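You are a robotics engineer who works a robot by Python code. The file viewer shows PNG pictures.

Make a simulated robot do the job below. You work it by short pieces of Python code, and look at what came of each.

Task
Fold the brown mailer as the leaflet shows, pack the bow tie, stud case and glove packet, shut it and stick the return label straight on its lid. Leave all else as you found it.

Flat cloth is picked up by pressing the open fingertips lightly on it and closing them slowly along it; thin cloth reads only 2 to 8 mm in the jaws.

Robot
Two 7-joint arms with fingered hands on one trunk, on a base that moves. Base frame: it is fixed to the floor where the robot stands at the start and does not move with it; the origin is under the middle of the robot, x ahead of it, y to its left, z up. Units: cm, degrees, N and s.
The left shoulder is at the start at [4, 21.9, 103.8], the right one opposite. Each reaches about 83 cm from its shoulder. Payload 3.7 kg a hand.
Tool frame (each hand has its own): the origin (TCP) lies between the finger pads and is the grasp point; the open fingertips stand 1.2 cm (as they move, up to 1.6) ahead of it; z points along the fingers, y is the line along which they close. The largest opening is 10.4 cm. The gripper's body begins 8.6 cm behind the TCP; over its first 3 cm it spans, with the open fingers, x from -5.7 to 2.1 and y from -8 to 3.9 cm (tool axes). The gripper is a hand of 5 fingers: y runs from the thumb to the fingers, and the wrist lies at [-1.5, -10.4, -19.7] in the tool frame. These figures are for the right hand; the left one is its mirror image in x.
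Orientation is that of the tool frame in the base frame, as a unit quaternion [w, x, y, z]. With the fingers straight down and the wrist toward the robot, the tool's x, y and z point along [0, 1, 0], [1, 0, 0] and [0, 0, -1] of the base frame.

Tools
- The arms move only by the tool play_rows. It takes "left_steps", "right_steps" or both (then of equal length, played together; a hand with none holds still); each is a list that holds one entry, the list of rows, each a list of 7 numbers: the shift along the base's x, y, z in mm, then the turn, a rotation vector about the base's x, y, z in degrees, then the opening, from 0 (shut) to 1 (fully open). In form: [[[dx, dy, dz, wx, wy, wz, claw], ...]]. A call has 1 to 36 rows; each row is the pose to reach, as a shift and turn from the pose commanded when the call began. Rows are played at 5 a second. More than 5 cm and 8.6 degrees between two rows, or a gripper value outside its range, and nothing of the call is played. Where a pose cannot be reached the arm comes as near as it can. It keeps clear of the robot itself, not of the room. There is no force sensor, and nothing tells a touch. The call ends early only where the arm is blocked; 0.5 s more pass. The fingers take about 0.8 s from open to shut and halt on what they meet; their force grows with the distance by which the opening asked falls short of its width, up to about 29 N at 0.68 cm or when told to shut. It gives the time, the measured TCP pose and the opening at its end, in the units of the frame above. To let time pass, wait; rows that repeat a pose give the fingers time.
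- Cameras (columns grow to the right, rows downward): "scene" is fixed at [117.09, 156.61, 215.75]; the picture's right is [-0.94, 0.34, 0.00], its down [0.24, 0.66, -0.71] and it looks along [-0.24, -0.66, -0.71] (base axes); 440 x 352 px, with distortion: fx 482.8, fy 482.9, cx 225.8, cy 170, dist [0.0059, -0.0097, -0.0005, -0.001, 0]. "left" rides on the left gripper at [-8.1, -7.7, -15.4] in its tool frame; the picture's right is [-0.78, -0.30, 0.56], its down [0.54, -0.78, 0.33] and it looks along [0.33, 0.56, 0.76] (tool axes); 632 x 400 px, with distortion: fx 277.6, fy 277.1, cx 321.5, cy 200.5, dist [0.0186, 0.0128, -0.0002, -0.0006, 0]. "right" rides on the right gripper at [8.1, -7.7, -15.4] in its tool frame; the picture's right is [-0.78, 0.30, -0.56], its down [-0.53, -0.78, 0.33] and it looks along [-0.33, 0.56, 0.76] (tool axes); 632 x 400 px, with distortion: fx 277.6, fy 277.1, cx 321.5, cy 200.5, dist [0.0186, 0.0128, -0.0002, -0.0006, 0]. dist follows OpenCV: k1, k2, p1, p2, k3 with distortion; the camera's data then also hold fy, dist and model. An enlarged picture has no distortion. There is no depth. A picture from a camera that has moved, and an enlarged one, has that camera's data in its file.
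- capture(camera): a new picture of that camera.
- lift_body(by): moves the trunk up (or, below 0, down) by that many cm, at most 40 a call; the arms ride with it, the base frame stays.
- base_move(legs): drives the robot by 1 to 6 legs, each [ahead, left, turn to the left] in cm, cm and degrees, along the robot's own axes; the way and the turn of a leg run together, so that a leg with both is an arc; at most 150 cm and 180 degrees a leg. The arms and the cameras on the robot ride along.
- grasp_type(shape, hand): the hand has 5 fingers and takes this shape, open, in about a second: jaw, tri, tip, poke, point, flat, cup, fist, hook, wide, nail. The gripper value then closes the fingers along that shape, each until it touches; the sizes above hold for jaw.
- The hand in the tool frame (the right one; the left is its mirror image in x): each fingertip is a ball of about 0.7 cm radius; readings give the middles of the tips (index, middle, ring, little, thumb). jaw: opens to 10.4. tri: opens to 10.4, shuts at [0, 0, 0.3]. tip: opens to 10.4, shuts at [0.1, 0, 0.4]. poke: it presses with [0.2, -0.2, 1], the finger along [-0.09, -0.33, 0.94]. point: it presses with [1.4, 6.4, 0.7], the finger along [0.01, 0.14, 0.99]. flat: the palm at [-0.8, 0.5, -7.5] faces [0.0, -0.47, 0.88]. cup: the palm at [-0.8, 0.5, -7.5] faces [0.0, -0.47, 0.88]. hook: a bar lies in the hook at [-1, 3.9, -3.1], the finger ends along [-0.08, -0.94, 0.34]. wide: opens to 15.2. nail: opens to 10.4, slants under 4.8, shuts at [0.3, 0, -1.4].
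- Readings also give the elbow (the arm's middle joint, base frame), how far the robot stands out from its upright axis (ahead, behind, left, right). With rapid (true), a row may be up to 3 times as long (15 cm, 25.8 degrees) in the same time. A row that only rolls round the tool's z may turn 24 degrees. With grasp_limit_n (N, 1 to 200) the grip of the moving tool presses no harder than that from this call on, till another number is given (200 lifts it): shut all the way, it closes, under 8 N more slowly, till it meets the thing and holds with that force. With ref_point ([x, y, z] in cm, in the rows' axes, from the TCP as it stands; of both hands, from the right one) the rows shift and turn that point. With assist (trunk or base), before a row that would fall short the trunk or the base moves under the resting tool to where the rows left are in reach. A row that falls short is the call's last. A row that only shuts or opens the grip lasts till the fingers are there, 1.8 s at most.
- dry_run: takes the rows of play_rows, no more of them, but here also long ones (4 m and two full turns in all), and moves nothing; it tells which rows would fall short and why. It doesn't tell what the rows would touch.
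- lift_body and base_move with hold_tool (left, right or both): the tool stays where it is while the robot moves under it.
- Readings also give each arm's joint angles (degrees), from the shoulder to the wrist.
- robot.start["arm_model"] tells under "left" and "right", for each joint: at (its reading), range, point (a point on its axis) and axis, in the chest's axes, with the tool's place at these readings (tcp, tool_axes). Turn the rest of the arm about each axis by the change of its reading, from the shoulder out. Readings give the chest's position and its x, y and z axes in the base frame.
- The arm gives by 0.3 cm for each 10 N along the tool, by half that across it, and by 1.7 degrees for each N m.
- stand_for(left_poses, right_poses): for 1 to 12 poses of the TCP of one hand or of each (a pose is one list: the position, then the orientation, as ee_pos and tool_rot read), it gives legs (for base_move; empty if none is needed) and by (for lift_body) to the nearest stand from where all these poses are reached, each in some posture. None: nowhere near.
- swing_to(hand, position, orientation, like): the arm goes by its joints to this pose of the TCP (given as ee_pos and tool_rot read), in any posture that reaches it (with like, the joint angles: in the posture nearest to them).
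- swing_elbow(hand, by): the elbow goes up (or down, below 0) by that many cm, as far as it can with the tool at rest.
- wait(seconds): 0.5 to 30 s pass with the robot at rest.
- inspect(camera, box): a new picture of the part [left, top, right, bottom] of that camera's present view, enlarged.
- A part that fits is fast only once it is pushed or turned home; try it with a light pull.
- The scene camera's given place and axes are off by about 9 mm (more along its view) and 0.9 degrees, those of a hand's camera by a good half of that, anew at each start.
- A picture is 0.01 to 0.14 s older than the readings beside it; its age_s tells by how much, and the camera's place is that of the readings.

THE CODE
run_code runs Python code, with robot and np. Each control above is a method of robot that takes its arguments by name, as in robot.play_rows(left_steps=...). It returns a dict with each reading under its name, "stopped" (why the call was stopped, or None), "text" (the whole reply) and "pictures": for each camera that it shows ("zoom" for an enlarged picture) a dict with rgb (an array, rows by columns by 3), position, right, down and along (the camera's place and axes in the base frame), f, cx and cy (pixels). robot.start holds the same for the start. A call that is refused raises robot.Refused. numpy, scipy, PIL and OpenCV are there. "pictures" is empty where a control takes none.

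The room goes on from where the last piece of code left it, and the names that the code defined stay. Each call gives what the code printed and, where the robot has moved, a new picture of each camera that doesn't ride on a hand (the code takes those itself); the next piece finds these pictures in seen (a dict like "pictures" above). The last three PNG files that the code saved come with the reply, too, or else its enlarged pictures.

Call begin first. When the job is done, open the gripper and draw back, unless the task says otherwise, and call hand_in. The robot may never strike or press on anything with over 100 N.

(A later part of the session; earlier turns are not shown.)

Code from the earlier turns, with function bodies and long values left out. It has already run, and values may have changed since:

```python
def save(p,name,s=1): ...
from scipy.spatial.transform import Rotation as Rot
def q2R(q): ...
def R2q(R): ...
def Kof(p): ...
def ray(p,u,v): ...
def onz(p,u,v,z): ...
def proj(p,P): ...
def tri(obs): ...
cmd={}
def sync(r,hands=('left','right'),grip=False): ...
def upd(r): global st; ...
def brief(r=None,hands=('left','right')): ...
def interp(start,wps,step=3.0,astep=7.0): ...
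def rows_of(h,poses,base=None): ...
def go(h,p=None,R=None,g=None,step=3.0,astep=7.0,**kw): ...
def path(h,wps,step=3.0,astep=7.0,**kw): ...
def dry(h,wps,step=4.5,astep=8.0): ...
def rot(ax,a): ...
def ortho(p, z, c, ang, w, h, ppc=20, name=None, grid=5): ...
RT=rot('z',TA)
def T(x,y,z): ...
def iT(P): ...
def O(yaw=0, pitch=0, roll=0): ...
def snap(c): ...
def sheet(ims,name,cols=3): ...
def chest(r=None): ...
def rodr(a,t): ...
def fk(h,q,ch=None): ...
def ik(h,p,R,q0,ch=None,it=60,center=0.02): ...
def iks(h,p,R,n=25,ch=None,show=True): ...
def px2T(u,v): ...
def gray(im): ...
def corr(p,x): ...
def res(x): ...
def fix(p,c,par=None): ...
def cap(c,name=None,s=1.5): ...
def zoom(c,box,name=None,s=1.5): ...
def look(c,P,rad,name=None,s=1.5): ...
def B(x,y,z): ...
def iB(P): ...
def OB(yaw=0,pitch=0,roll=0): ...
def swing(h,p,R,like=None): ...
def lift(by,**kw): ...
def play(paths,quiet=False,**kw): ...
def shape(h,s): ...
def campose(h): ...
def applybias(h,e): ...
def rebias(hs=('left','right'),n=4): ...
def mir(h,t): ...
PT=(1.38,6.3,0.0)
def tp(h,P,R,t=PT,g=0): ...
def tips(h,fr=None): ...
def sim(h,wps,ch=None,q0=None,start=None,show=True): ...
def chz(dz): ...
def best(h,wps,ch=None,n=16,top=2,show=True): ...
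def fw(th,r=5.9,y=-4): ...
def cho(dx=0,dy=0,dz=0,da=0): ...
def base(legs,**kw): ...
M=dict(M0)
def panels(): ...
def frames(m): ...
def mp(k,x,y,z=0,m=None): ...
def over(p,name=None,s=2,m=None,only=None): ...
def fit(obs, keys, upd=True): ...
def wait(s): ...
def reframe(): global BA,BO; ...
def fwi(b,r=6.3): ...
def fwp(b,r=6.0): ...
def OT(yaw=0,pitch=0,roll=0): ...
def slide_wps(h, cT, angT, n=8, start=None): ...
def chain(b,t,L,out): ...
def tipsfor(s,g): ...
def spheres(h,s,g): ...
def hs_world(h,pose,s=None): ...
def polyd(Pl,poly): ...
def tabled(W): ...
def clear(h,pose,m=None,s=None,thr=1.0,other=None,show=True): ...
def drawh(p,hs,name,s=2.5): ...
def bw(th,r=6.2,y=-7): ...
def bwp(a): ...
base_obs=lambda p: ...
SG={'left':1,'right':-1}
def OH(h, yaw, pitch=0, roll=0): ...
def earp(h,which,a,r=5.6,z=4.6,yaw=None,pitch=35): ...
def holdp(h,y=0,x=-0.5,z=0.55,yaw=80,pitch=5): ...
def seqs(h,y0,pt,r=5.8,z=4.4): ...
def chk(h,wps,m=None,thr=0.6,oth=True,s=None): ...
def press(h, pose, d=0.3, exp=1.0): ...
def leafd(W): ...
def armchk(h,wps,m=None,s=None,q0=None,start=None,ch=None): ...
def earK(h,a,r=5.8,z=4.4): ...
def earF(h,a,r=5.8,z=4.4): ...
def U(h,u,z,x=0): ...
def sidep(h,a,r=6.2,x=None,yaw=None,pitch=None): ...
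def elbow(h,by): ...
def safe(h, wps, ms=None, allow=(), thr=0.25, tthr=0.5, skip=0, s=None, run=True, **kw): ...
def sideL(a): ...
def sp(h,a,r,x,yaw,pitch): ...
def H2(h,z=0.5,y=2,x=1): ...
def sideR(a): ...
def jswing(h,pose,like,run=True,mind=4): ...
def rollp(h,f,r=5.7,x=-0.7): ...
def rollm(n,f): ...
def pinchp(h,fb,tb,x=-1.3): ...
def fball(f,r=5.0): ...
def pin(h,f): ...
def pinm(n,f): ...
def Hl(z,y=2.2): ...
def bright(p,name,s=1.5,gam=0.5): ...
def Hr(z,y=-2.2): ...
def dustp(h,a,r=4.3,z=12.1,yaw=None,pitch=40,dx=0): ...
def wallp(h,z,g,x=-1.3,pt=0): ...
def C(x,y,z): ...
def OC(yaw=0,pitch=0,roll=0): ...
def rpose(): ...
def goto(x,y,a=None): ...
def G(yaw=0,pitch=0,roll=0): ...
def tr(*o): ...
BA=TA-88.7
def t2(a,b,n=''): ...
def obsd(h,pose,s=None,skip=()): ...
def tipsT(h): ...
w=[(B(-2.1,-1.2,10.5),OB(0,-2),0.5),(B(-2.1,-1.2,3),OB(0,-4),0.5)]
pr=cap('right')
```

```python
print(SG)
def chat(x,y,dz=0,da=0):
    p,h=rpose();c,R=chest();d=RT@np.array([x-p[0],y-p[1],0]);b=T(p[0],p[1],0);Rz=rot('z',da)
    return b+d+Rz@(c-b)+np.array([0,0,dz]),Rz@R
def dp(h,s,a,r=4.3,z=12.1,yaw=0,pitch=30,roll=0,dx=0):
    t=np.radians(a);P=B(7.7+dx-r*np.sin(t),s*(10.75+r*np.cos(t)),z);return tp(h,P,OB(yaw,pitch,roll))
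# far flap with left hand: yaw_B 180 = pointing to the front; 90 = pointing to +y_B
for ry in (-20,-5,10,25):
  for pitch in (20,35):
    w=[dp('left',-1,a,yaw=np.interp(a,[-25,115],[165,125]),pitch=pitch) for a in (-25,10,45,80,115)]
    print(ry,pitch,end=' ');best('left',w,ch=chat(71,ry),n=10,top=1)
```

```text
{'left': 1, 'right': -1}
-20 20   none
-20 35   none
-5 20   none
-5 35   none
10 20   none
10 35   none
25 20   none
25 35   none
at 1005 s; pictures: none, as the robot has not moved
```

```python
def Rax(z,x):
    z=np.array(z,float);z/=np.linalg.norm(z);x=np.array(x,float);x-=z*(x@z);x/=np.linalg.norm(x);return np.c_[x,np.cross(z,x),z]
def Bd(v): return rot('z',BA)@np.array(v,float)
def mm(**k): m=dict(M);m.update(k);return m
print(iB(mp('lid',26,0,1)),iB(mp('lid',26,0,0)),iB(mp('tuck',34,0,0,mm(tuck=90))),iB(mp('lid',29.3,0,0,mm(lid=12))))
TH=10
def backp(d=0,y=0,yaw=-25,up=0,th=None):
    m=mm(lid=TH if th is None else th);P=mp('lid',29.3-2.7,y,0.9+d,m)
    zc=Bd([np.cos(np.radians(yaw)),np.sin(np.radians(yaw)),np.tan(np.radians(up))]);return tp('right',P,Rax(zc,[0,0,1]))
def pushp(ph,r=4.8,y=0,d=0,yaw=-125,pitch=None):
    m=mm(lid=TH,tuck=ph);P=mp('tuck',29.3+r,y,-0.9-d,m)
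    return tp('left',P,OB(yaw,np.interp(ph,[0,100],[40,12]) if pitch is None else pitch))
for ry in (-6,-12,-18):
    ch=chat(71,ry);print(ry)
    best('right',[backp(6),backp()],ch=ch,n=10,top=2)
    best('left',[pushp(a) for a in (-40,0,30,60,100)],ch=ch,n=10,top=2)
for ph in (0,30,60,100):
    m=mm(lid=TH,tuck=ph)
    print(ph,clear('right',backp(),m,'point',thr=1,show=False)[:4]);print('  ',clear('left',pushp(ph),m,'point',thr=1,other=(backp(),'point'),show=False)[:5])
```

```text
[ 7.48 -0.   18.69] [ 8.48 -0.   18.62] [ 4.    0.   22.22] [ 5.09  0.   21.7 ]
-6
  score 14 [  76.   45. -118.  130.  -45.  -62. -156.] -> [  82.   30. -121.  128.  -36.  -73. -157.] elb [ 44.  37. 107.]
  score 14 [ 45.  49. -83. 130. 139.  46.   3.] -> [ 48.  37. -85. 128. 143.  55.  -5.] elb [50. 38. 98.]
  score 1 [  35.   52.  -37.  143. -158.   57. -133.] -> [  91.   39.  -82.  128. -128.   73. -115.] elb [ 55. -52.  97.]
  score -540 [  16.   -9.    4.  143. -154.   89.  161.] -> [  36.  -11.  -17.  129. -163.  114.  171.] elb [ 57. -23.  84.]
-12
  score 12 [  -9.   14.   -7.  131. -134.   34. -117.] -> [  -8.    1.  -14.  132. -147.   39. -118.] elb [69. 17. 82.]
  score 12 [  66.   60. -107.  131.  -53.  -48. -154.] -> [  75.   46. -115.  132.  -44.  -61. -159.] elb [ 51.  36. 106.]
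  none
-18
  score 10 [ -11.   20.    3.  130. -116.   34. -126.] -> [  -9.   13.   -6.  134. -135.   36. -117.] elb [71. 15. 84.]
  score 10 [ 23.  70. -57. 130. 120.  26.  27.] -> [ 37.  61. -72. 134. 135.  36.   9.] elb [ 61.  33. 102.]
  none
0 [(0.0, 'lid', 'idxTIP'), (0.3, 'lid', 'thumb2'), (0.6, 'lid', 'idx2'), (0.8, 'lid', 'mid2')]
   [(0.1, 'tuck', 'idxTIP'), (0.3, 'tuck', 'idx2')]
30 [(0.0, 'lid', 'idxTIP'), (0.3, 'lid', 'thumb2'), (0.6, 'lid', 'idx2'), (0.8, 'lid', 'mid2')]
   [(0.0, 'tuck', 'idxTIP'), (0.5, 'tuck', 'idx2')]
60 [(0.0, 'lid', 'idxTIP'), (0.3, 'lid', 'thumb2'), (0.6, 'lid', 'idx2'), (0.8, 'lid', 'mid2')]
   [(0.0, 'tuck', 'idxTIP'), (0.6, 'tuck', 'idx2')]
100 [(0.0, 'lid', 'idxTIP'), (0.1, 'tuck', 'idx0'), (0.1, 'tuck', 'palm'), (0.3, 'lid', 'thumb2')]
   [(0.0, 'tuck', 'idxTIP'), (0.4, 'lid', 'mid1'), (0.4, 'tuck', 'mid1'), (0.5, 'tuck', 'thumb2'), (0.6, 'lid', 'thumb1')]
at 1005 s; pictures: none, as the robot has not moved
```

```python
print(tipsfor('point',0))
for rx,ry,dz in ((80,-10,0),(86,-10,0),(86,-10,6),(92,-10,0)):
    ch=chat(rx,ry,dz);print(rx,ry,dz)
    best('right',[backp(6,yaw=-12),backp(yaw=-12)],ch=ch,n=10,top=2)
    best('left',[pushp(a) for a in (-40,0,30,60,100)],ch=ch,n=10,top=2)
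for yaw,up in ((-12,0),(-12,10),(0,10)):
    m=mm(lid=TH,tuck=103);print(yaw,up,clear('right',backp(yaw=yaw,up=up),m,'point',thr=1.2,show=False)[:5])
```

```text
[[ 1.37  6.26  0.03]
 [-0.86 -0.68 -5.67]
 [-2.47 -1.02 -6.35]
 [-3.69 -1.04 -6.66]
 [ 1.75  3.13 -2.78]]
80 -10 0
  score 35 [  31.   47.  -47.  107.  -89.    5. -127.] -> [  23.   29.  -34.  109. -124.   20. -107.] elb [62. 34. 94.]
  score 35 [  14.   23.  -14.  107. -102.   35. -135.] -> [  19.   24.  -27.  109. -120.   26. -116.] elb [66. 24. 85.]
  score 3 [  55.   44.  -56.  124. -160.   51. -129.] -> [  97.   28.  -91.  105. -124.   60. -121.] elb [ 56. -53. 100.]
  score -508 [  25.  -11.   -2.  124. -160.   78.  161.] -> [  44.  -13.  -17.  106. -163.  102.  171.] elb [ 61. -26.  86.]
86 -10 0
  score 49 [ 30.  31. -31.  93.  97. -22.  36.] -> [ 33.  27. -38.  95.  74. -18.  58.] elb [66. 28. 90.]
  score 44 [  67.   48.  -91.   93. -105.  -17.  -91.] -> [  63.   41.  -83.   95.  -73.  -12. -128.] elb [ 60.  34. 104.]
  score 6 [  64.   42.  -63.  110. -157.   43. -129.] -> [ 100.   24.  -96.   90. -117.   51. -129.] elb [ 60. -52. 103.]
  score -341 [  33.   -9.   -1.  110. -158.   71.  160.] -> [  51.  -12.  -15.   91. -163.   93.  171.] elb [ 64. -27.  88.]
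86 -10 6
  score 51 [  64.   44.  -96.   85. -111.  -25.  -88.] -> [  56.   38.  -84.   88.  -99.  -16. -107.] elb [ 60.  32. 108.]
  score 38 [ 22.  19. -18.  85.  98. -33.  19.] -> [ 23.  15. -24.  88.  87. -27.  29.] elb [69. 22. 92.]
  score -21 [  48.   37.  -53.  108. -162.   39. -138.] -> [  91.   24.  -96.   91. -127.   49. -126.] elb [ 62. -50. 102.]
  score -325 [  25.  -10.   -0.  108. -156.   63.  153.] -> [  43.  -10.  -17.   91. -163.   86.  171.] elb [ 67. -26.  92.]
92 -10 0
  score 44 [  77.   39. -103.   76. -115.  -24.  -72.] -> [  71.   34.  -92.   79. -105.  -15.  -88.] elb [ 62.  30. 107.]
  score 39 [ 36.  20. -23.  76.  98. -34.  26.] -> [ 37.  16. -28.  79.  87. -28.  36.] elb [68. 22. 90.]
  score 10 [  72.   37.  -71.   95. -152.   33. -130.] -> [ 101.   17. -100.   73. -106.   44. -142.] elb [ 63. -50. 106.]
  score -167 [  40.   -7.   -1.   95. -156.   64.  158.] -> [  59.  -11.  -14.   73. -163.   83.  171.] elb [ 66. -28.  90.]
-12 0 [(-0.2, 'tuck', 'idx0'), (-0.2, 'tuck', 'thumb0'), (0.0, 'lid', 'idxTIP'), (0.5, 'tuck', 'thumbTIP'), (0.6, 'lid', 'idx2')]
-12 10 [(0.0, 'lid', 'idxTIP'), (0.6, 'lid', 'idx2'), (0.7, 'tuck', 'idx0'), (0.9, 'tuck', 'thumbTIP'), (1.0, 'tuck', 'thumb2')]
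0 10 [(0.0, 'lid', 'idxTIP'), (0.6, 'lid', 'idx2'), (0.6, 'tuck', 'idx0'), (0.6, 'tuck', 'thumb0'), (0.7, 'tuck', 'thumbTIP')]
at 1005 s; pictures: none, as the robot has not moved
```

```python
path('right',[(B(-12,0,20),OB(0,5),0.5),(T(24,34,104),G(40,20),0.3)])
goto(86,-10,181)
rebias(n=2)
shape('right','point');shape('left','point')
play({h:[[cmd[h][0],cmd[h][1],0]] for h in ('left','right')})
print(iT(cmd['left'][0]),iT(cmd['right'][0]))
bp=lambda d=0,**k: backp(d,yaw=-12,up=10,**k)
wr=[(bp(16)[0]+np.array([0,0,4]),Rot.from_matrix(np.array([cmd['right'][1],bp()[1]])).mean().as_matrix(),0),bp(12),bp(5)]
sim('right',wr);dry('right',wr)
wl=[pushp(-60,d=6),pushp(-30),pushp(30),pushp(100)]
sim('left',wl);dry('left',wl)
```

```text
right [85.2, 43.97, 104.35] err [0.14 0.17 0.35] rot [-0.5 -0.1  0.2] gap 2.99 j [89.7, 75.9, -77.0, 121.8, 88.5, -44.0, 10.0] elb [108.91, 82.65, 113.34]
stopped in leg 1: the robot was blocked (the scanner: something stands in the base's way); the commanded pose is now the measured one [152.78, 19.02, -165.4] T: [ 83.74  -6.66 112.96] [51.4, 36.4, 60.3, 59.1]
["stopped in leg 1: the robot was blocked (the scanner: something stands in the base's way); the commanded pose is now the measured one"]
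(array([83.74, -6.66]), np.float64(-179.33983792374562))
bias left [-0.2  -0.19  0.02  0.    0.    0.  ]
bias right [-0.06 -0.09 -0.08  0.    0.    0.  ]
point [[1.47, 6.61, -0.05], [-0.81, -0.74, -5.25], [-2.42, -0.98, -5.81], [-3.56, -1.0, -6.1], [1.75, 3.33, -2.85]] 0.0
point [[-1.43, 6.75, -0.2], [0.91, -0.79, -5.24], [2.38, -1.02, -6.02], [3.69, -0.98, -6.09], [-1.92, 3.31, -2.72]] 0.0
left [124.04, -29.22, 119.96] err [0.03 0.03 0.03] rot [0. 0. 0.] gap 9.6 j [103.3, 86.9, -54.1, 126.9, 71.4, -89.4, 47.1] elb [159.34, -34.63, 114.81]
right [102.36, 27.18, 104.24] err [ 0.   -0.04 -0.04] rot [0. 0. 0.] gap 9.6 j [89.6, 75.7, -76.9, 122.1, 87.2, -44.1, 11.3] elb [126.38, 65.99, 113.55]
[ 44.13 -46.3  119.93] [ 36.77  13.73 104.28]
[ 55.  53. -54.  95. 110. -29.  10.] e 0.0 m 49 elb [ 62.  39. 102.] wr [ 37.  24. 106.]
[ 19.  20. -13.  91. 106. -33.  21.] e 0.0 m 43 elb [68. 26. 85.] wr [40. 20. 91.]
[ 20.  15. -20.  95.  92. -26.  31.] e 0.0 m 38 elb [67. 23. 85.] wr [41. 13. 92.]
every row is in reach
right fingertips at the last pose, as now bent (base frame): [[92.8, 5.8, 98.3], [98.8, 12.1, 95.0], [99.0, 12.3, 93.3], [99.0, 12.6, 92.1], [95.4, 9.0, 98.2]]
[ 58.  58. -69. 114.  13. -27.  62.] e 0.0 m 30 elb [ 64. -55. 104.] wr [ 45. -33. 104.]
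[ 67.  50. -68. 116.  23. -41.  56.] e 0.0 m 28 elb [ 60. -52. 105.] wr [ 44. -27. 110.]
[ 75.  40. -69. 111.  35. -53.  51.] e 0.0 m 33 elb [ 55. -48. 107.] wr [ 43. -22. 114.]
[ 83.  30. -74.  99.  55. -65.  42.] e 0.0 m 45 elb [ 52. -43. 110.] wr [ 39. -17. 117.]
every row is in reach
left fingertips at the last pose, as now bent (base frame): [[93.0, 5.4, 101.2], [100.2, 1.1, 105.3], [100.2, -0.5, 105.8], [100.0, -1.7, 106.2], [96.7, 4.8, 103.1]]
at 1024 s; pictures: scene
```

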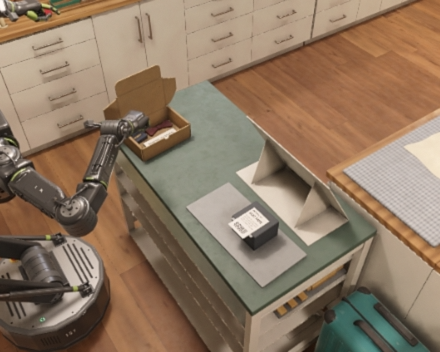

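```python
goto(80.5,-10)
rebias(n=2)
wr=[(bp(16)[0]+np.array([0,0,4]),Rot.from_matrix(np.array([cmd['right'][1],bp()[1]])).mean().as_matrix(),0),bp(12),bp(5)]
sim('right',wr);armchk('right',wr)
wl=[(pushp(-30,d=10)[0]+np.array([0,0,3]),pushp(-30)[1],0)]
sim('left',wl+[pushp(-25),pushp(50),pushp(100)])
safe('left',wl)
safe('right',wr)
rebias(n=2)
pr=cap('right');over(pr,'o1.png',1.5)
pl=cap('left');over(pl,'o2.png',1.5)
```

```text
None [150.69, 15.23, -165.6] T: [ 80.38  -9.97 112.97] [51.7, 36.4, 60.4, 58.9]
(array([80.38, -9.97]), np.float64(-179.34538078848982))
bias left [ 0.23  0.29  0.16 -0.2  -0.03  0.02]
bias right [ 0.05  0.24 -0.16 -0.21  0.03  0.16]
[ 49.  61. -50. 101. 117. -28.   5.] e 0.0 m 43 elb [ 62.  39. 103.] wr [ 37.  24. 106.]
[ 12.  23.  -8.  97. 107. -36.  21.] e 0.0 m 46 elb [68. 24. 85.] wr [40. 20. 91.]
[ 13.  18. -15. 102.  93. -29.  32.] e 0.0 m 41 elb [67. 22. 84.] wr [41. 13. 92.]
leaflet (26.1, 'lit0', 3) arm-box (7.3, 'F', 10)
[ 65.  65. -68. 125.  23. -33.  60.] e 0.0 m 19 elb [ 63. -60. 108.] wr [ 45. -36. 110.]
[ 65.  46. -66. 122.  18. -50.  60.] e 0.0 m 22 elb [ 55. -53. 104.] wr [ 44. -27. 110.]
[ 77.  32. -70. 114.  36. -65.  54.] e 0.0 m 30 elb [ 50. -47. 107.] wr [ 42. -20. 115.]
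[ 82.  27. -73. 105.  50. -71.  49.] e 0.0 m 39 elb [ 48. -45. 110.] wr [ 39. -17. 117.]
left [103.15, -12.97, 101.1] err [-0.05 -0.09 -0.09] rot [-0.1 -0.1 -0.1] gap 9.6 j [73.0, 65.9, -77.3, 124.8, 20.1, -32.4, 65.6] elb [145.65, -38.33, 109.29]
right [98.77, 6.37, 97.02] err [-0.16 -0.2   0.13] rot [ 0.1 -0.1 -0.3] gap 9.6 j [23.2, 36.4, -37.6, 102.5, 132.5, -8.6, 7.7] elb [124.99, 49.68, 89.71]
bias left [-0.1  -0.03 -0.02  0.08  0.04 -0.04]
bias right [-0.2  -0.02  0.13  0.17 -0.09 -0.18]
at 1035 s; pictures: scene, o1.png, o2.png
```

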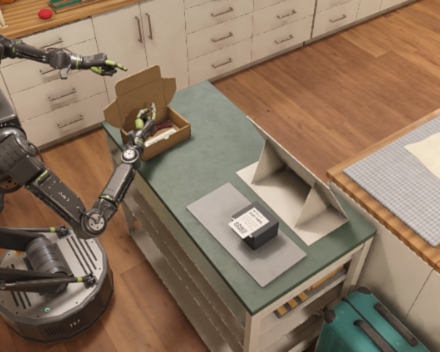

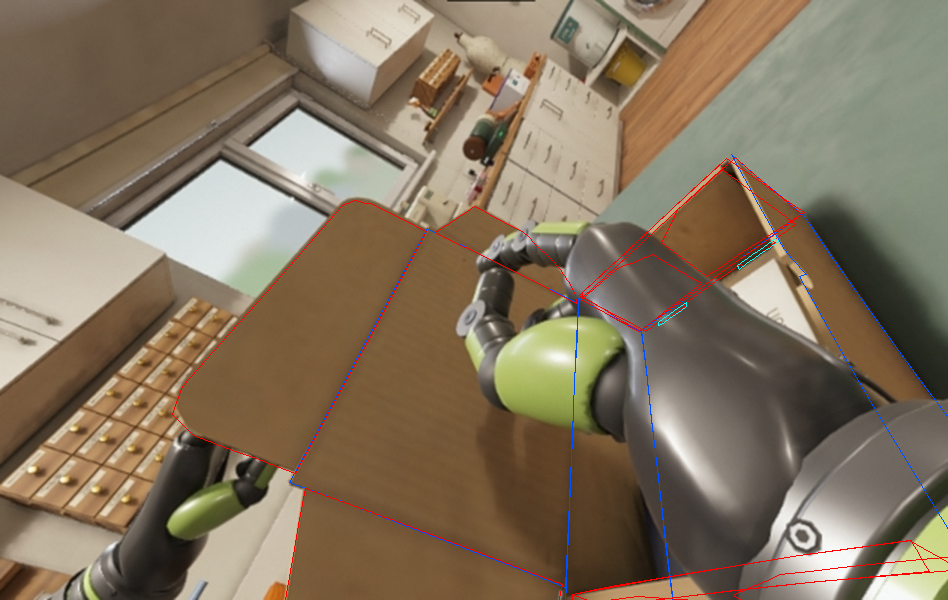

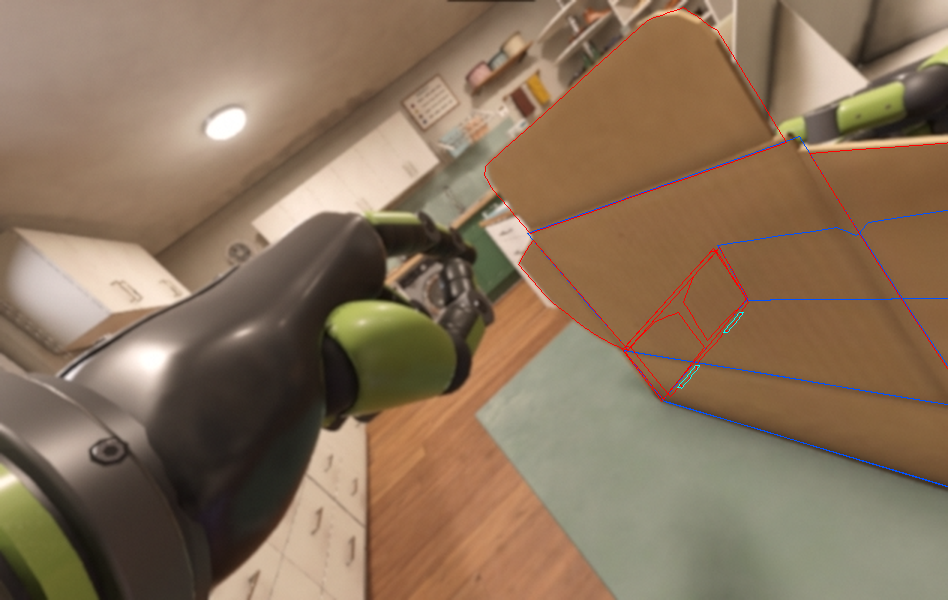

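```python
safe('right',[bp(0)])
print('tipR',iB(T(*tipsT('right')[0])),'want',iB(bp(0)[0]+bp(0)[1]@np.array(PT)))
safe('left',[pushp(0,d=6)])
print('tipL',iB(T(*tipsT('left')[0])),'want',iB(pushp(0,d=6)[0]+pushp(0)[1]@mir('left',PT)))
path('left',[pushp(0),pushp(15),pushp(30),pushp(45)],step=1,astep=3)
print(brief())
pr=cap('right');over(pr,'o1.png',1.5,mm(lid=TH,tuck=45))
pl=cap('left');over(pl,'o2.png',1.5,mm(lid=TH,tuck=45))
```

```text
right [100.83, 1.82, 97.62] err [ 0.13 -0.13 -0.01] rot [ 0.1 -0.1 -0.3] gap 9.6 j [29.6, 34.9, -48.8, 104.8, 130.4, 2.0, 10.4] elb [122.75, 47.78, 90.42]
tipR [ 5.21  0.16 18.96] want [ 5.1  -0.   18.99]
left [101.19, -7.43, 103.43] err [ 0.05  0.05 -0.07] rot [ 0.1 -0.   0. ] gap 9.6 j [75.2, 54.7, -74.9, 124.7, 21.6, -44.3, 65.1] elb [139.93, -36.52, 108.41]
tipL [11.6   0.1  27.44] want [11.71  0.   27.55]
left [98.5, 1.01, 102.42] err [-0.02 -0.14 -0.05] rot [0.  0.1 0.1] gap 0.01 j [82.8, 34.8, -77.7, 115.2, 34.5, -60.8, 61.3] elb [130.2, -29.93, 110.28]
left [98.5, 1.01, 102.42] err [-0.02 -0.14 -0.05] rot [0.  0.1 0.1] gap 0.01 j [82.8, 34.8, -77.7, 115.2, 34.5, -60.8, 61.3] elb [130.2, -29.93, 110.28]
right [100.62, 2.14, 97.48] err [-0.08  0.19 -0.15] rot [-0.  -0.4 -0.6] gap 0.0 j [28.1, 34.4, -47.2, 104.4, 129.8, 1.1, 10.2] elb [123.24, 47.62, 89.97]
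None
at 1040 s; pictures: scene, o1.png, o2.png
```

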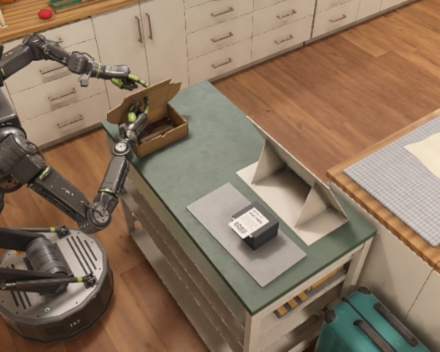

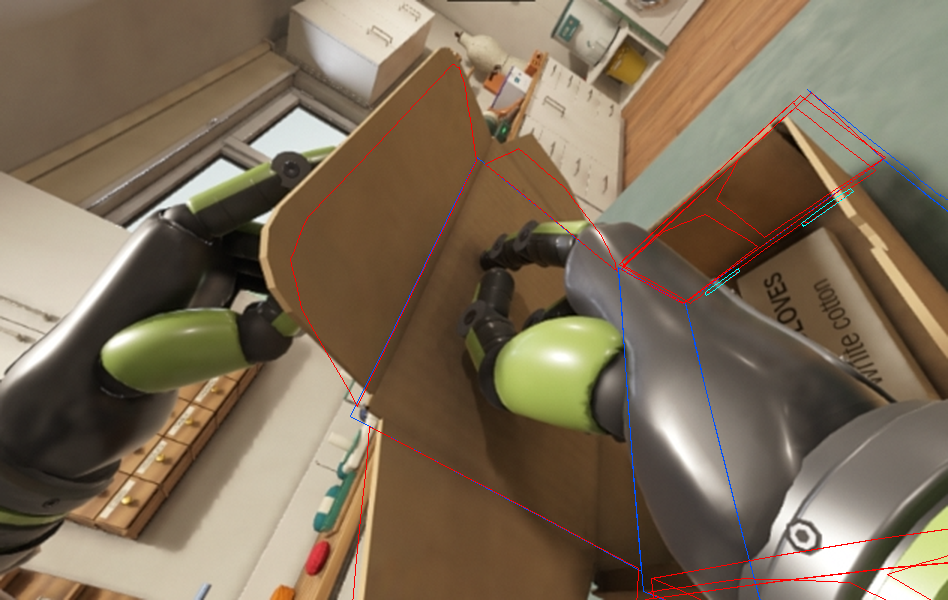

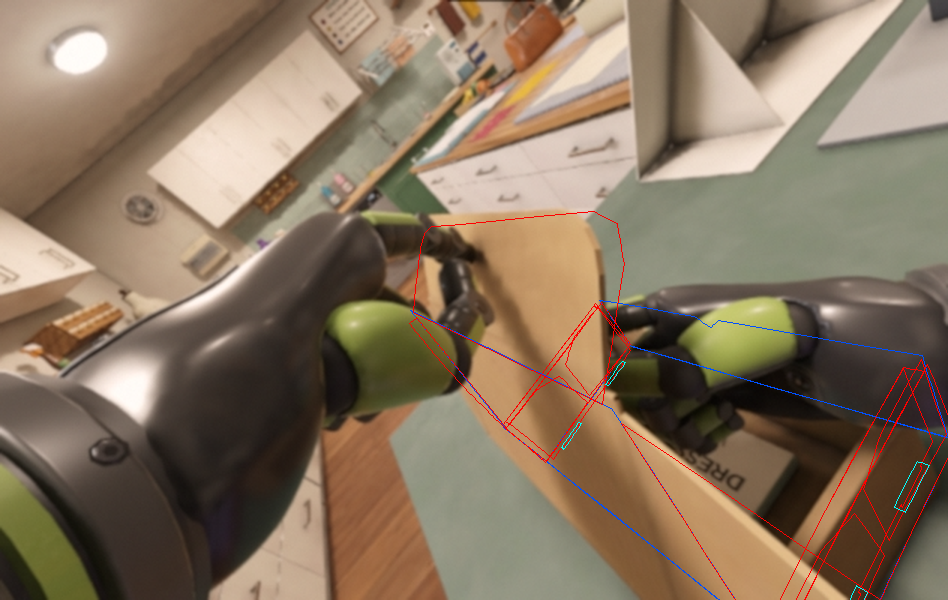

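```python
M.update(lid=20,tuck=30)
fit([(pr,1.5,785,120,'F',-14.7,-11.55),(pr,1.5,880,246,'F',-13.9,0),(pr,1.5,371,390,'tuck',29.3,10.35),(pr,1.5,263,245,'tuck',35.3,9.8),(pr,1.5,447,50,'tuck',35.3,-9.8),(pr,1.5,529,134,'dR',26.5,-17),(pl,1.5,588,222,'tuck',35.3,9.8),(pl,1.5,607,385,'tuck',29.3,10.35)],['x','y','yaw','lid','tuck'])
over(pr,'o1.png',1.5);over(pl,'o2.png',1.5)
```

```text
{'x': 1.74, 'y': -0.37, 'yaw': -2.05, 'lid': 21.18, 'tuck': 14.93} res [ -1. -10.   1. -20.  15.   5.   7.  12.   4.  10.   3.   5.  -1.   3.   7.  10.]
at 1040 s; pictures: o1.png, o2.png
```

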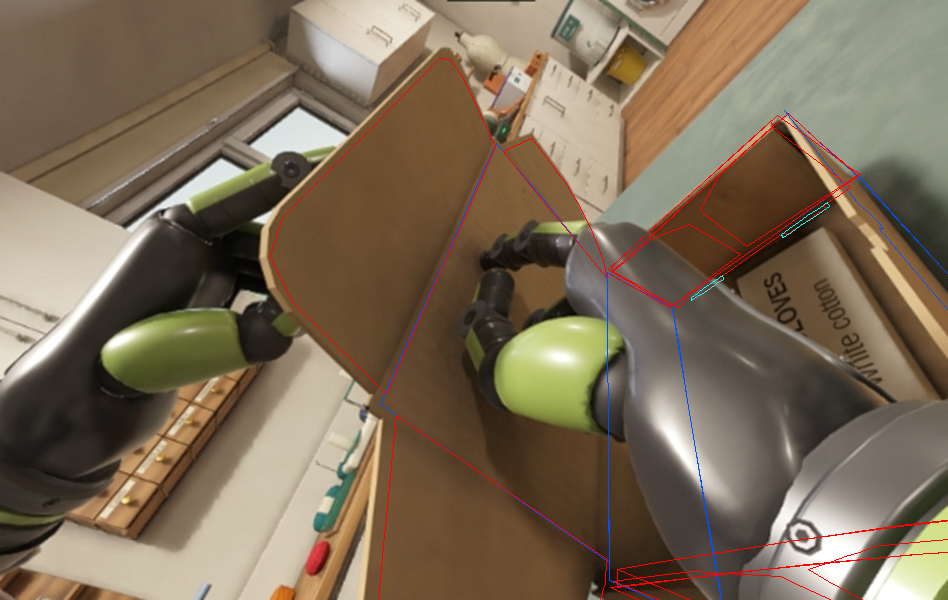

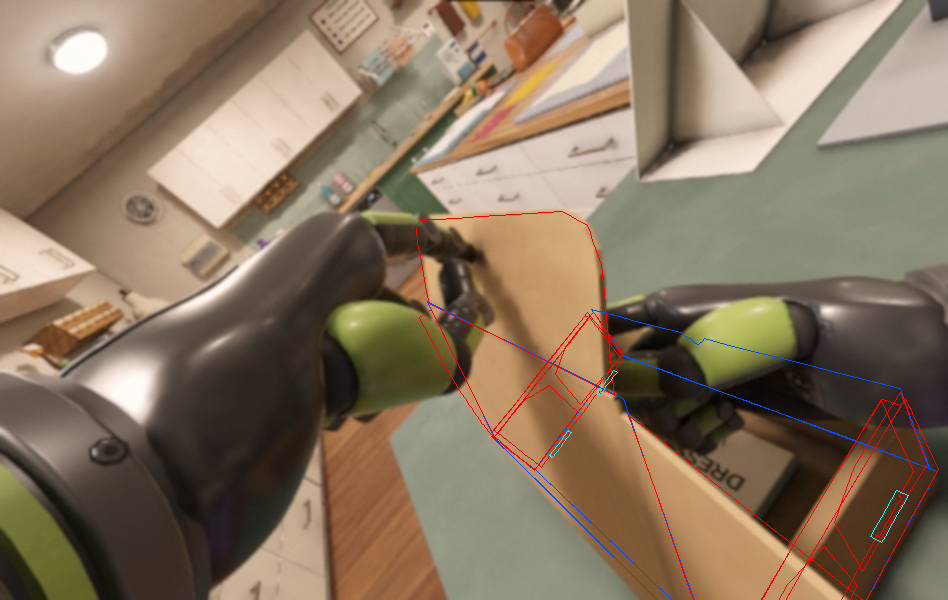

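```python
ob=[(pr,1.5,785,120,'F',-14.7,-11.55),(pr,1.5,880,246,'F',-13.9,0),(pr,1.5,371,390,'tuck',29.3,10.35),(pr,1.5,263,245,'tuck',35.3,9.8),(pr,1.5,447,50,'tuck',35.3,-9.8),(pr,1.5,529,134,'dR',26.5,-17),(pl,1.5,588,222,'tuck',35.3,9.8),(pl,1.5,607,385,'tuck',29.3,10.35)]
fit(ob,['x','y','yaw','lid','tuck','z','ry'],upd=False)
zs=look('scene',B(0,0,10),22,'zs.png');over(zs,'o1.png',1.5)
bright(pr,'b1.png',1.5,0.7)
```

```text
{'x': 2.78, 'y': -0.42, 'yaw': -2.64, 'lid': 18.23, 'tuck': 16.42, 'z': 0.0, 'ry': -4.85} res [ 3.  2. -2. -2.  3. -1. -1.  3.  3.  1. -1.  0. -1. -7. -1.  4.]
at 1040 s; pictures: zs.png, o1.png, b1.png
```

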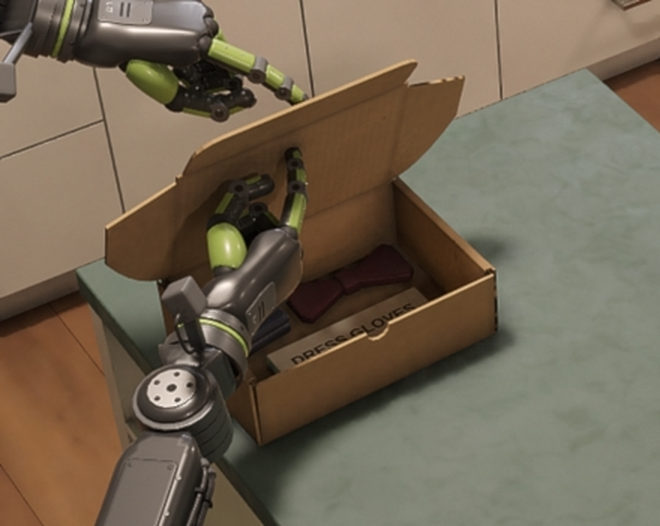

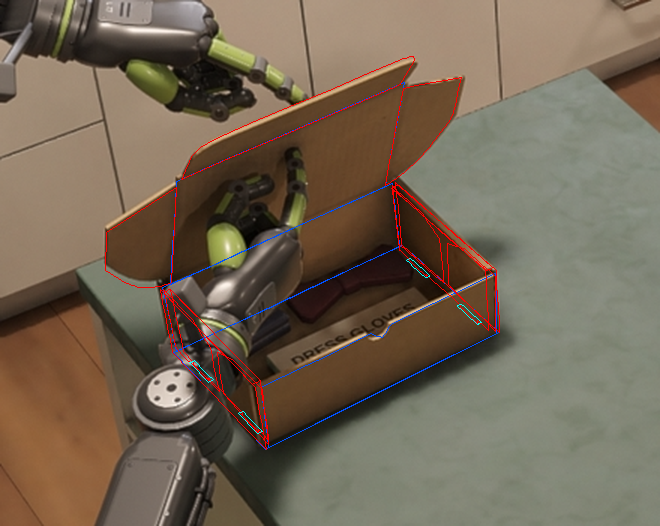

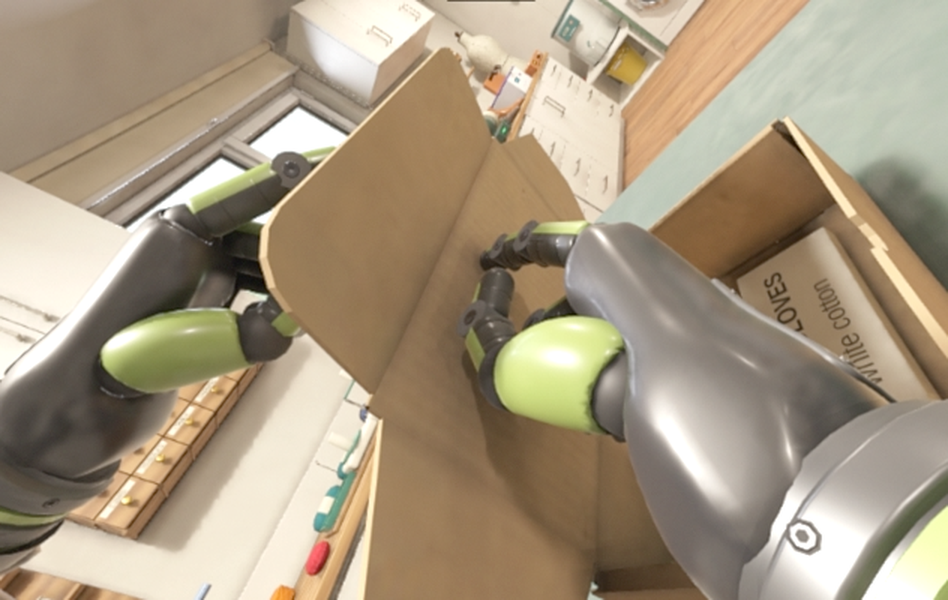

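```python
path('left',[pushp(20),pushp(0),pushp(0,d=9)],step=1,astep=3)
go('right',*bp(2))
pr=cap('right');pl=cap('left')
M.update(lid=0,tuck=0,x=2.5)
over(pr,'o1.png',1.5);over(pl,'o2.png',1.5)
```

```text
left [101.92, -12.38, 103.72] err [-0.05 -0.19 -0.22] rot [-0.2 -0.2  0. ] gap 9.59 j [74.5, 62.8, -73.7, 123.2, 28.1, -35.6, 59.2] elb [143.98, -37.49, 109.49]
right [100.29, 1.82, 97.22] err [ 0.13 -0.19 -0.11] rot [-0.2 -0.2  0.1] gap 9.61 j [27.5, 32.9, -45.4, 102.5, 129.1, -1.7, 9.7] elb [123.57, 47.15, 89.82]
at 1044 s; pictures: scene, o1.png, o2.png
```

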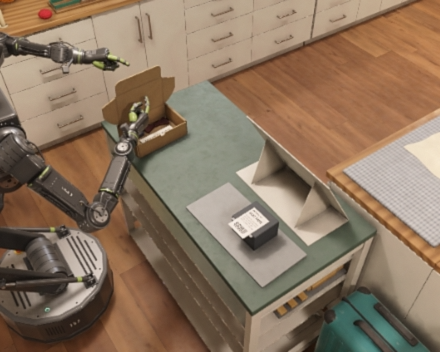

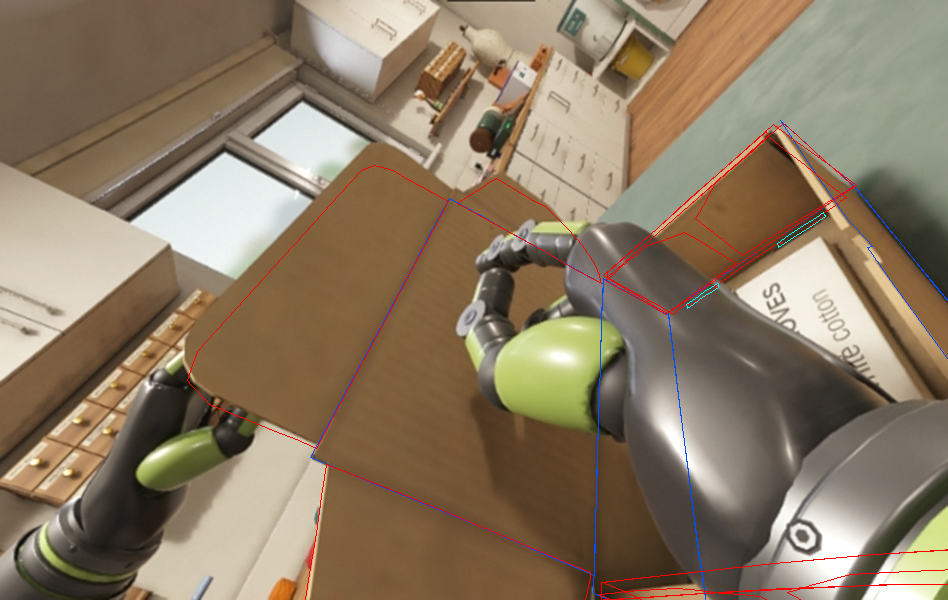

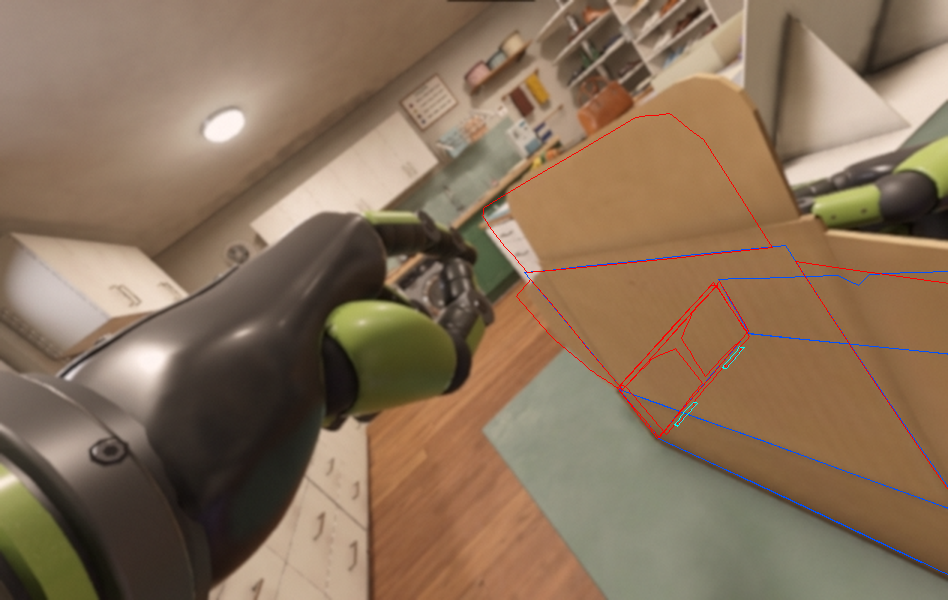

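```python
fit([(pr,1.5,776,128,'F',-14.7,-11.55),(pr,1.5,877,253,'F',-13.9,0),(pr,1.5,316,446,'tuck',29.3,10.35),(pr,1.5,452,190,'tuck',29.3,-10.35),(pr,1.5,184,352,'tuck',35.3,9.8),(pr,1.5,382,143,'tuck',35.3,-9.8),(pr,1.5,502,172,'dR',26.5,-17),(pr,1.5,595,578,'lid',14.7,10.8),(pl,1.5,712,75,'tuck',35.3,9.8),(pl,1.5,802,216,'tuck',29.3,10.35),(pl,1.5,657,440,'base',7.6,-11.85)],['x','y','yaw','lid','tuck'])
reframe()
over(pr,'o1.png',1.5);over(pl,'o2.png',1.5)
```

```text
{'x': 2.54, 'y': -0.2, 'yaw': -1.74, 'lid': 5.6, 'tuck': 2.06} res [ 3. -5. -7. -7.  6. -4.  3.  0. -1.  9.  1.  0. -0. -1. -2.  1.  5. -0.  1.  6.  2. -0.]
B at T [22.29 -7.07 80.  ] ang -84.85627521102602
at 1044 s; pictures: o1.png, o2.png
```

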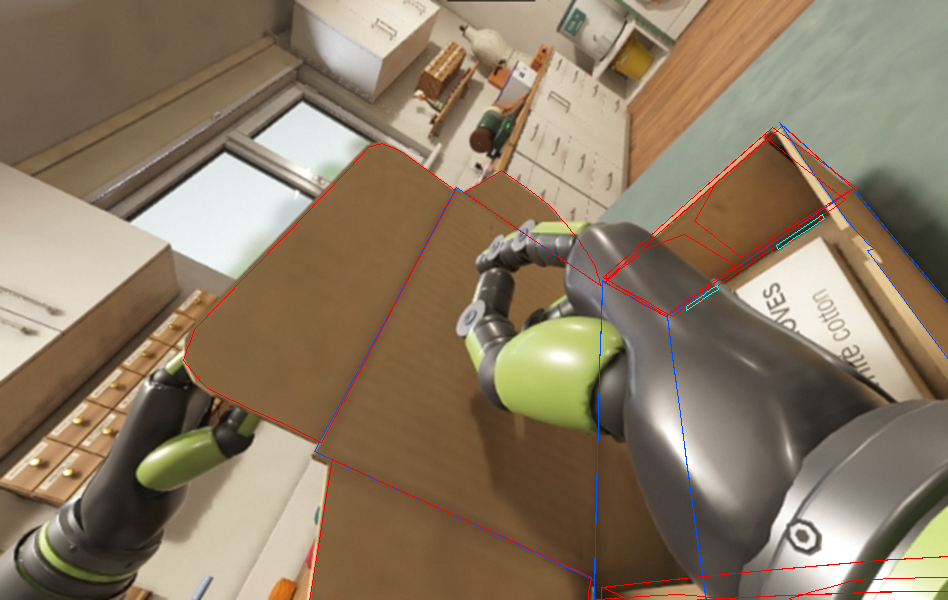

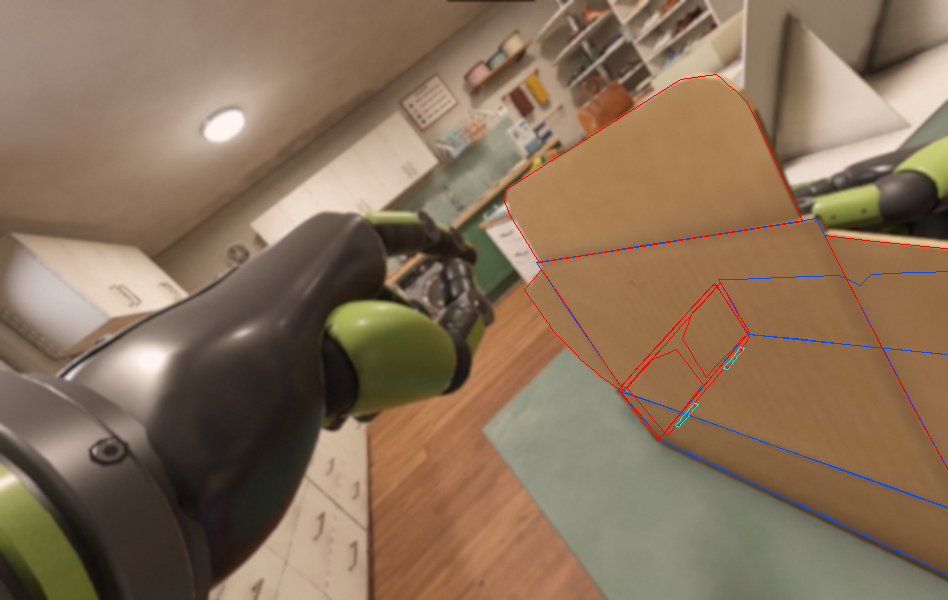

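```python
TH=7
def backq(s,d=0,y=0,yaw=-12,up=10):
    m=mm(lid=TH);P=mp('lid',29.3-s,y,0.85+d,m)
    zc=Bd([np.cos(np.radians(yaw)),np.sin(np.radians(yaw)),np.tan(np.radians(up))]);return tp('right',P,Rax(zc,[0,0,1]))
sb=lambda ph: np.interp(ph,[0,60,100],[0.6,1.4,2.7]); rp=lambda ph: np.interp(ph,[0,60,100],[5.9,4.9,4.3])
for ph in (0,30,60,80,100):
    m=mm(lid=TH,tuck=ph)
    print(ph,clear('right',backq(sb(ph)),m,thr=0.8,show=False)[:4]);print('  ',clear('left',pushp(ph,rp(ph)),m,thr=0.8,other=(backq(sb(ph)),),show=False)[:5])
safe('right',[backq(0.6,3),backq(0.6,0.1)],allow=('idxTIP',))
safe('left',[pushp(0,5.9,d=5),pushp(0,5.9,d=1.5)],allow=('idxTIP',))
rebias(n=2)
phs=np.linspace(0,60,16)
play({'left':[pushp(a,rp(a)) for a in phs],'right':[backq(sb(a)) for a in phs]})
pr=cap('right');over(pr,'o1.png',1.5,mm(lid=TH,tuck=60))
pl=cap('left');over(pl,'o2.png',1.5,mm(lid=TH,tuck=60))
```

```text
0 [(-0.0, 'lid', 'idxTIP'), (0.2, 'tuck', 'idxTIP'), (0.6, 'lid', 'idx2'), (0.7, 'tuck', 'idx2')]
   [(0.1, 'tuck', 'idxTIP'), (0.3, 'tuck', 'idx2')]
30 [(-0.0, 'lid', 'idxTIP'), (0.4, 'tuck', 'idxTIP'), (0.6, 'lid', 'idx2')]
   [(0.0, 'tuck', 'idxTIP'), (0.5, 'tuck', 'idx2')]
60 [(-0.0, 'lid', 'idxTIP'), (0.6, 'lid', 'idx2'), (0.8, 'tuck', 'idxTIP')]
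   [(0.0, 'tuck', 'idxTIP'), (0.6, 'tuck', 'idx2')]
80 [(-0.0, 'lid', 'idxTIP'), (0.6, 'lid', 'idx2')]
   [(0.0, 'tuck', 'idxTIP'), (0.6, 'tuck', 'idx2'), (2.6, 'other:idx1', 'idxTIP')]
100 [(-0.0, 'lid', 'idxTIP'), (0.6, 'lid', 'idx2')]
   [(0.0, 'tuck', 'idxTIP'), (0.6, 'tuck', 'idx2'), (0.7, 'lid', 'mid1'), (0.7, 'tuck', 'thumb2'), (0.8, 'tuck', 'mid1')]
right [101.62, -1.02, 99.76] err [ 0.21  0.07 -0.08] rot [-0.1 -0.2  0.4] gap 9.61 j [38.1, 34.9, -59.1, 106.7, 133.3, 12.2, 11.3] elb [120.08, 47.04, 92.5]
left [100.32, -7.14, 103.99] err [ 0.03 -0.29  0.06] rot [-0.   0.1  0.1] gap 9.59 j [74.9, 53.5, -74.2, 122.6, 23.2, -42.3, 62.8] elb [138.92, -35.8, 108.74]
bias left [-0.04 -0.23 -0.11 -0.01  0.08  0.12]
bias right [ 0.21  0.17 -0.01 -0.13 -0.3   0.39]
left [99.4, -1.41, 102.44] err [0.13 0.12 0.18] rot [ 0.4 -0.   0.3] gap 0.0 j [86.6, 39.2, -79.6, 114.5, 44.4, -57.6, 56.0] elb [132.0, -32.02, 112.22]
right [101.33, -1.19, 98.9] err [-0.14  0.06 -0.15] rot [ 0.1 -0.  -0.9] gap 9.61 j [36.9, 33.6, -58.7, 105.6, 131.8, 12.9, 11.0] elb [120.12, 46.04, 91.97]
at 1051 s; pictures: scene, o1.png, o2.png
```

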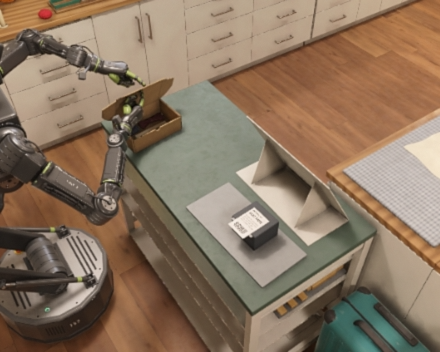

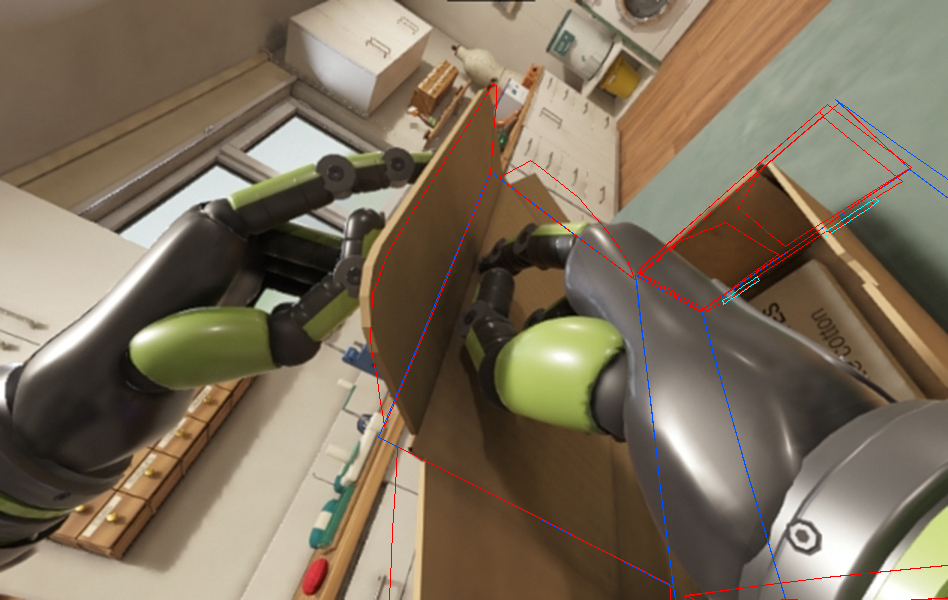

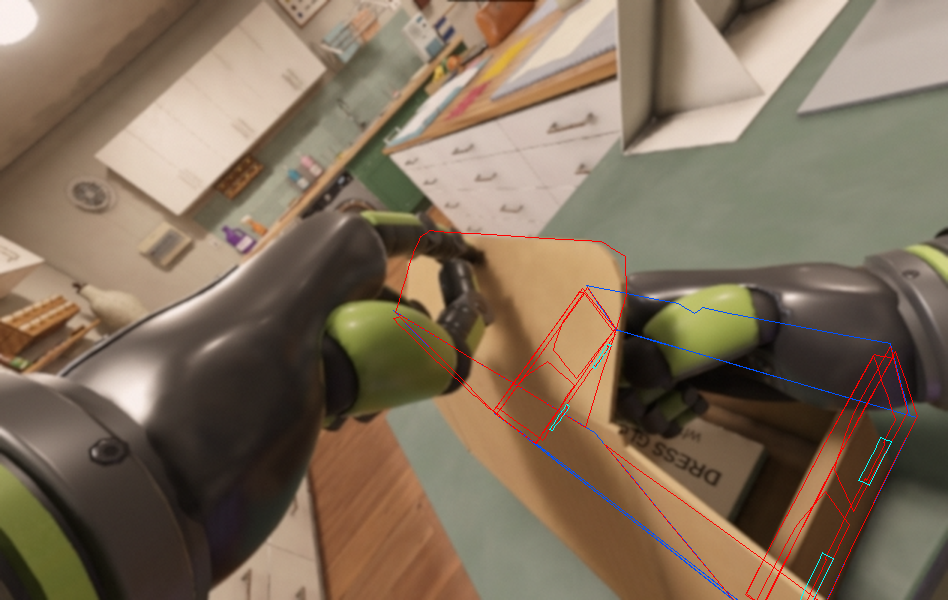

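```python
M.update(lid=22,tuck=30,x=3,z=0.01,ry=-0.1)
ob=[(pr,1.5,768,166,'F',-14.7,-11.55),(pr,1.5,871,285,'F',-13.9,0),(pr,1.5,415,433,'tuck',29.3,10.35),(pr,1.5,500,178,'tuck',29.3,-10.35),(pr,1.5,364,290,'tuck',35.3,9.8),(pr,1.5,492,85,'tuck',35.3,-9.8),(pr,1.5,538,173,'dR',26.5,-17),(pl,1.5,613,262,'tuck',35.3,9.8),(pl,1.5,613,425,'tuck',29.3,10.35),(pl,1.5,852,386,'F',-14.7,11.55)]
fit(ob,['x','y','yaw','lid','tuck','z','ry'])
zs=look('scene',B(2,0,10),22);over(zs,'o3.png',1.5)
over(pr,'o1.png',1.5);over(pl,'o2.png',1.5)
print(iB(T(*tipsT('right')[0])),iB(T(*tipsT('left')[0])),iB(mp('lid',29.3,0)),iB(mp('tuck',35.8,0)))
```

```text
{'x': 4.05, 'y': -0.08, 'yaw': 1.43, 'lid': 21.98, 'tuck': 28.6, 'z': -0.26, 'ry': -1.91} res [  3.  -4.  -2. -10.   3.  -2.   3.   3.   1.  -1.  -4.   8.  -4.   0.   3.  -6.  -3.   1.   4.  14.]
[ 5.5   0.06 20.16] [ 2.28  0.12 24.95] [ 5.97 -0.03 20.84] [ 0.93 -0.16 24.94]
at 1051 s; pictures: o3.png, o1.png, o2.png
```

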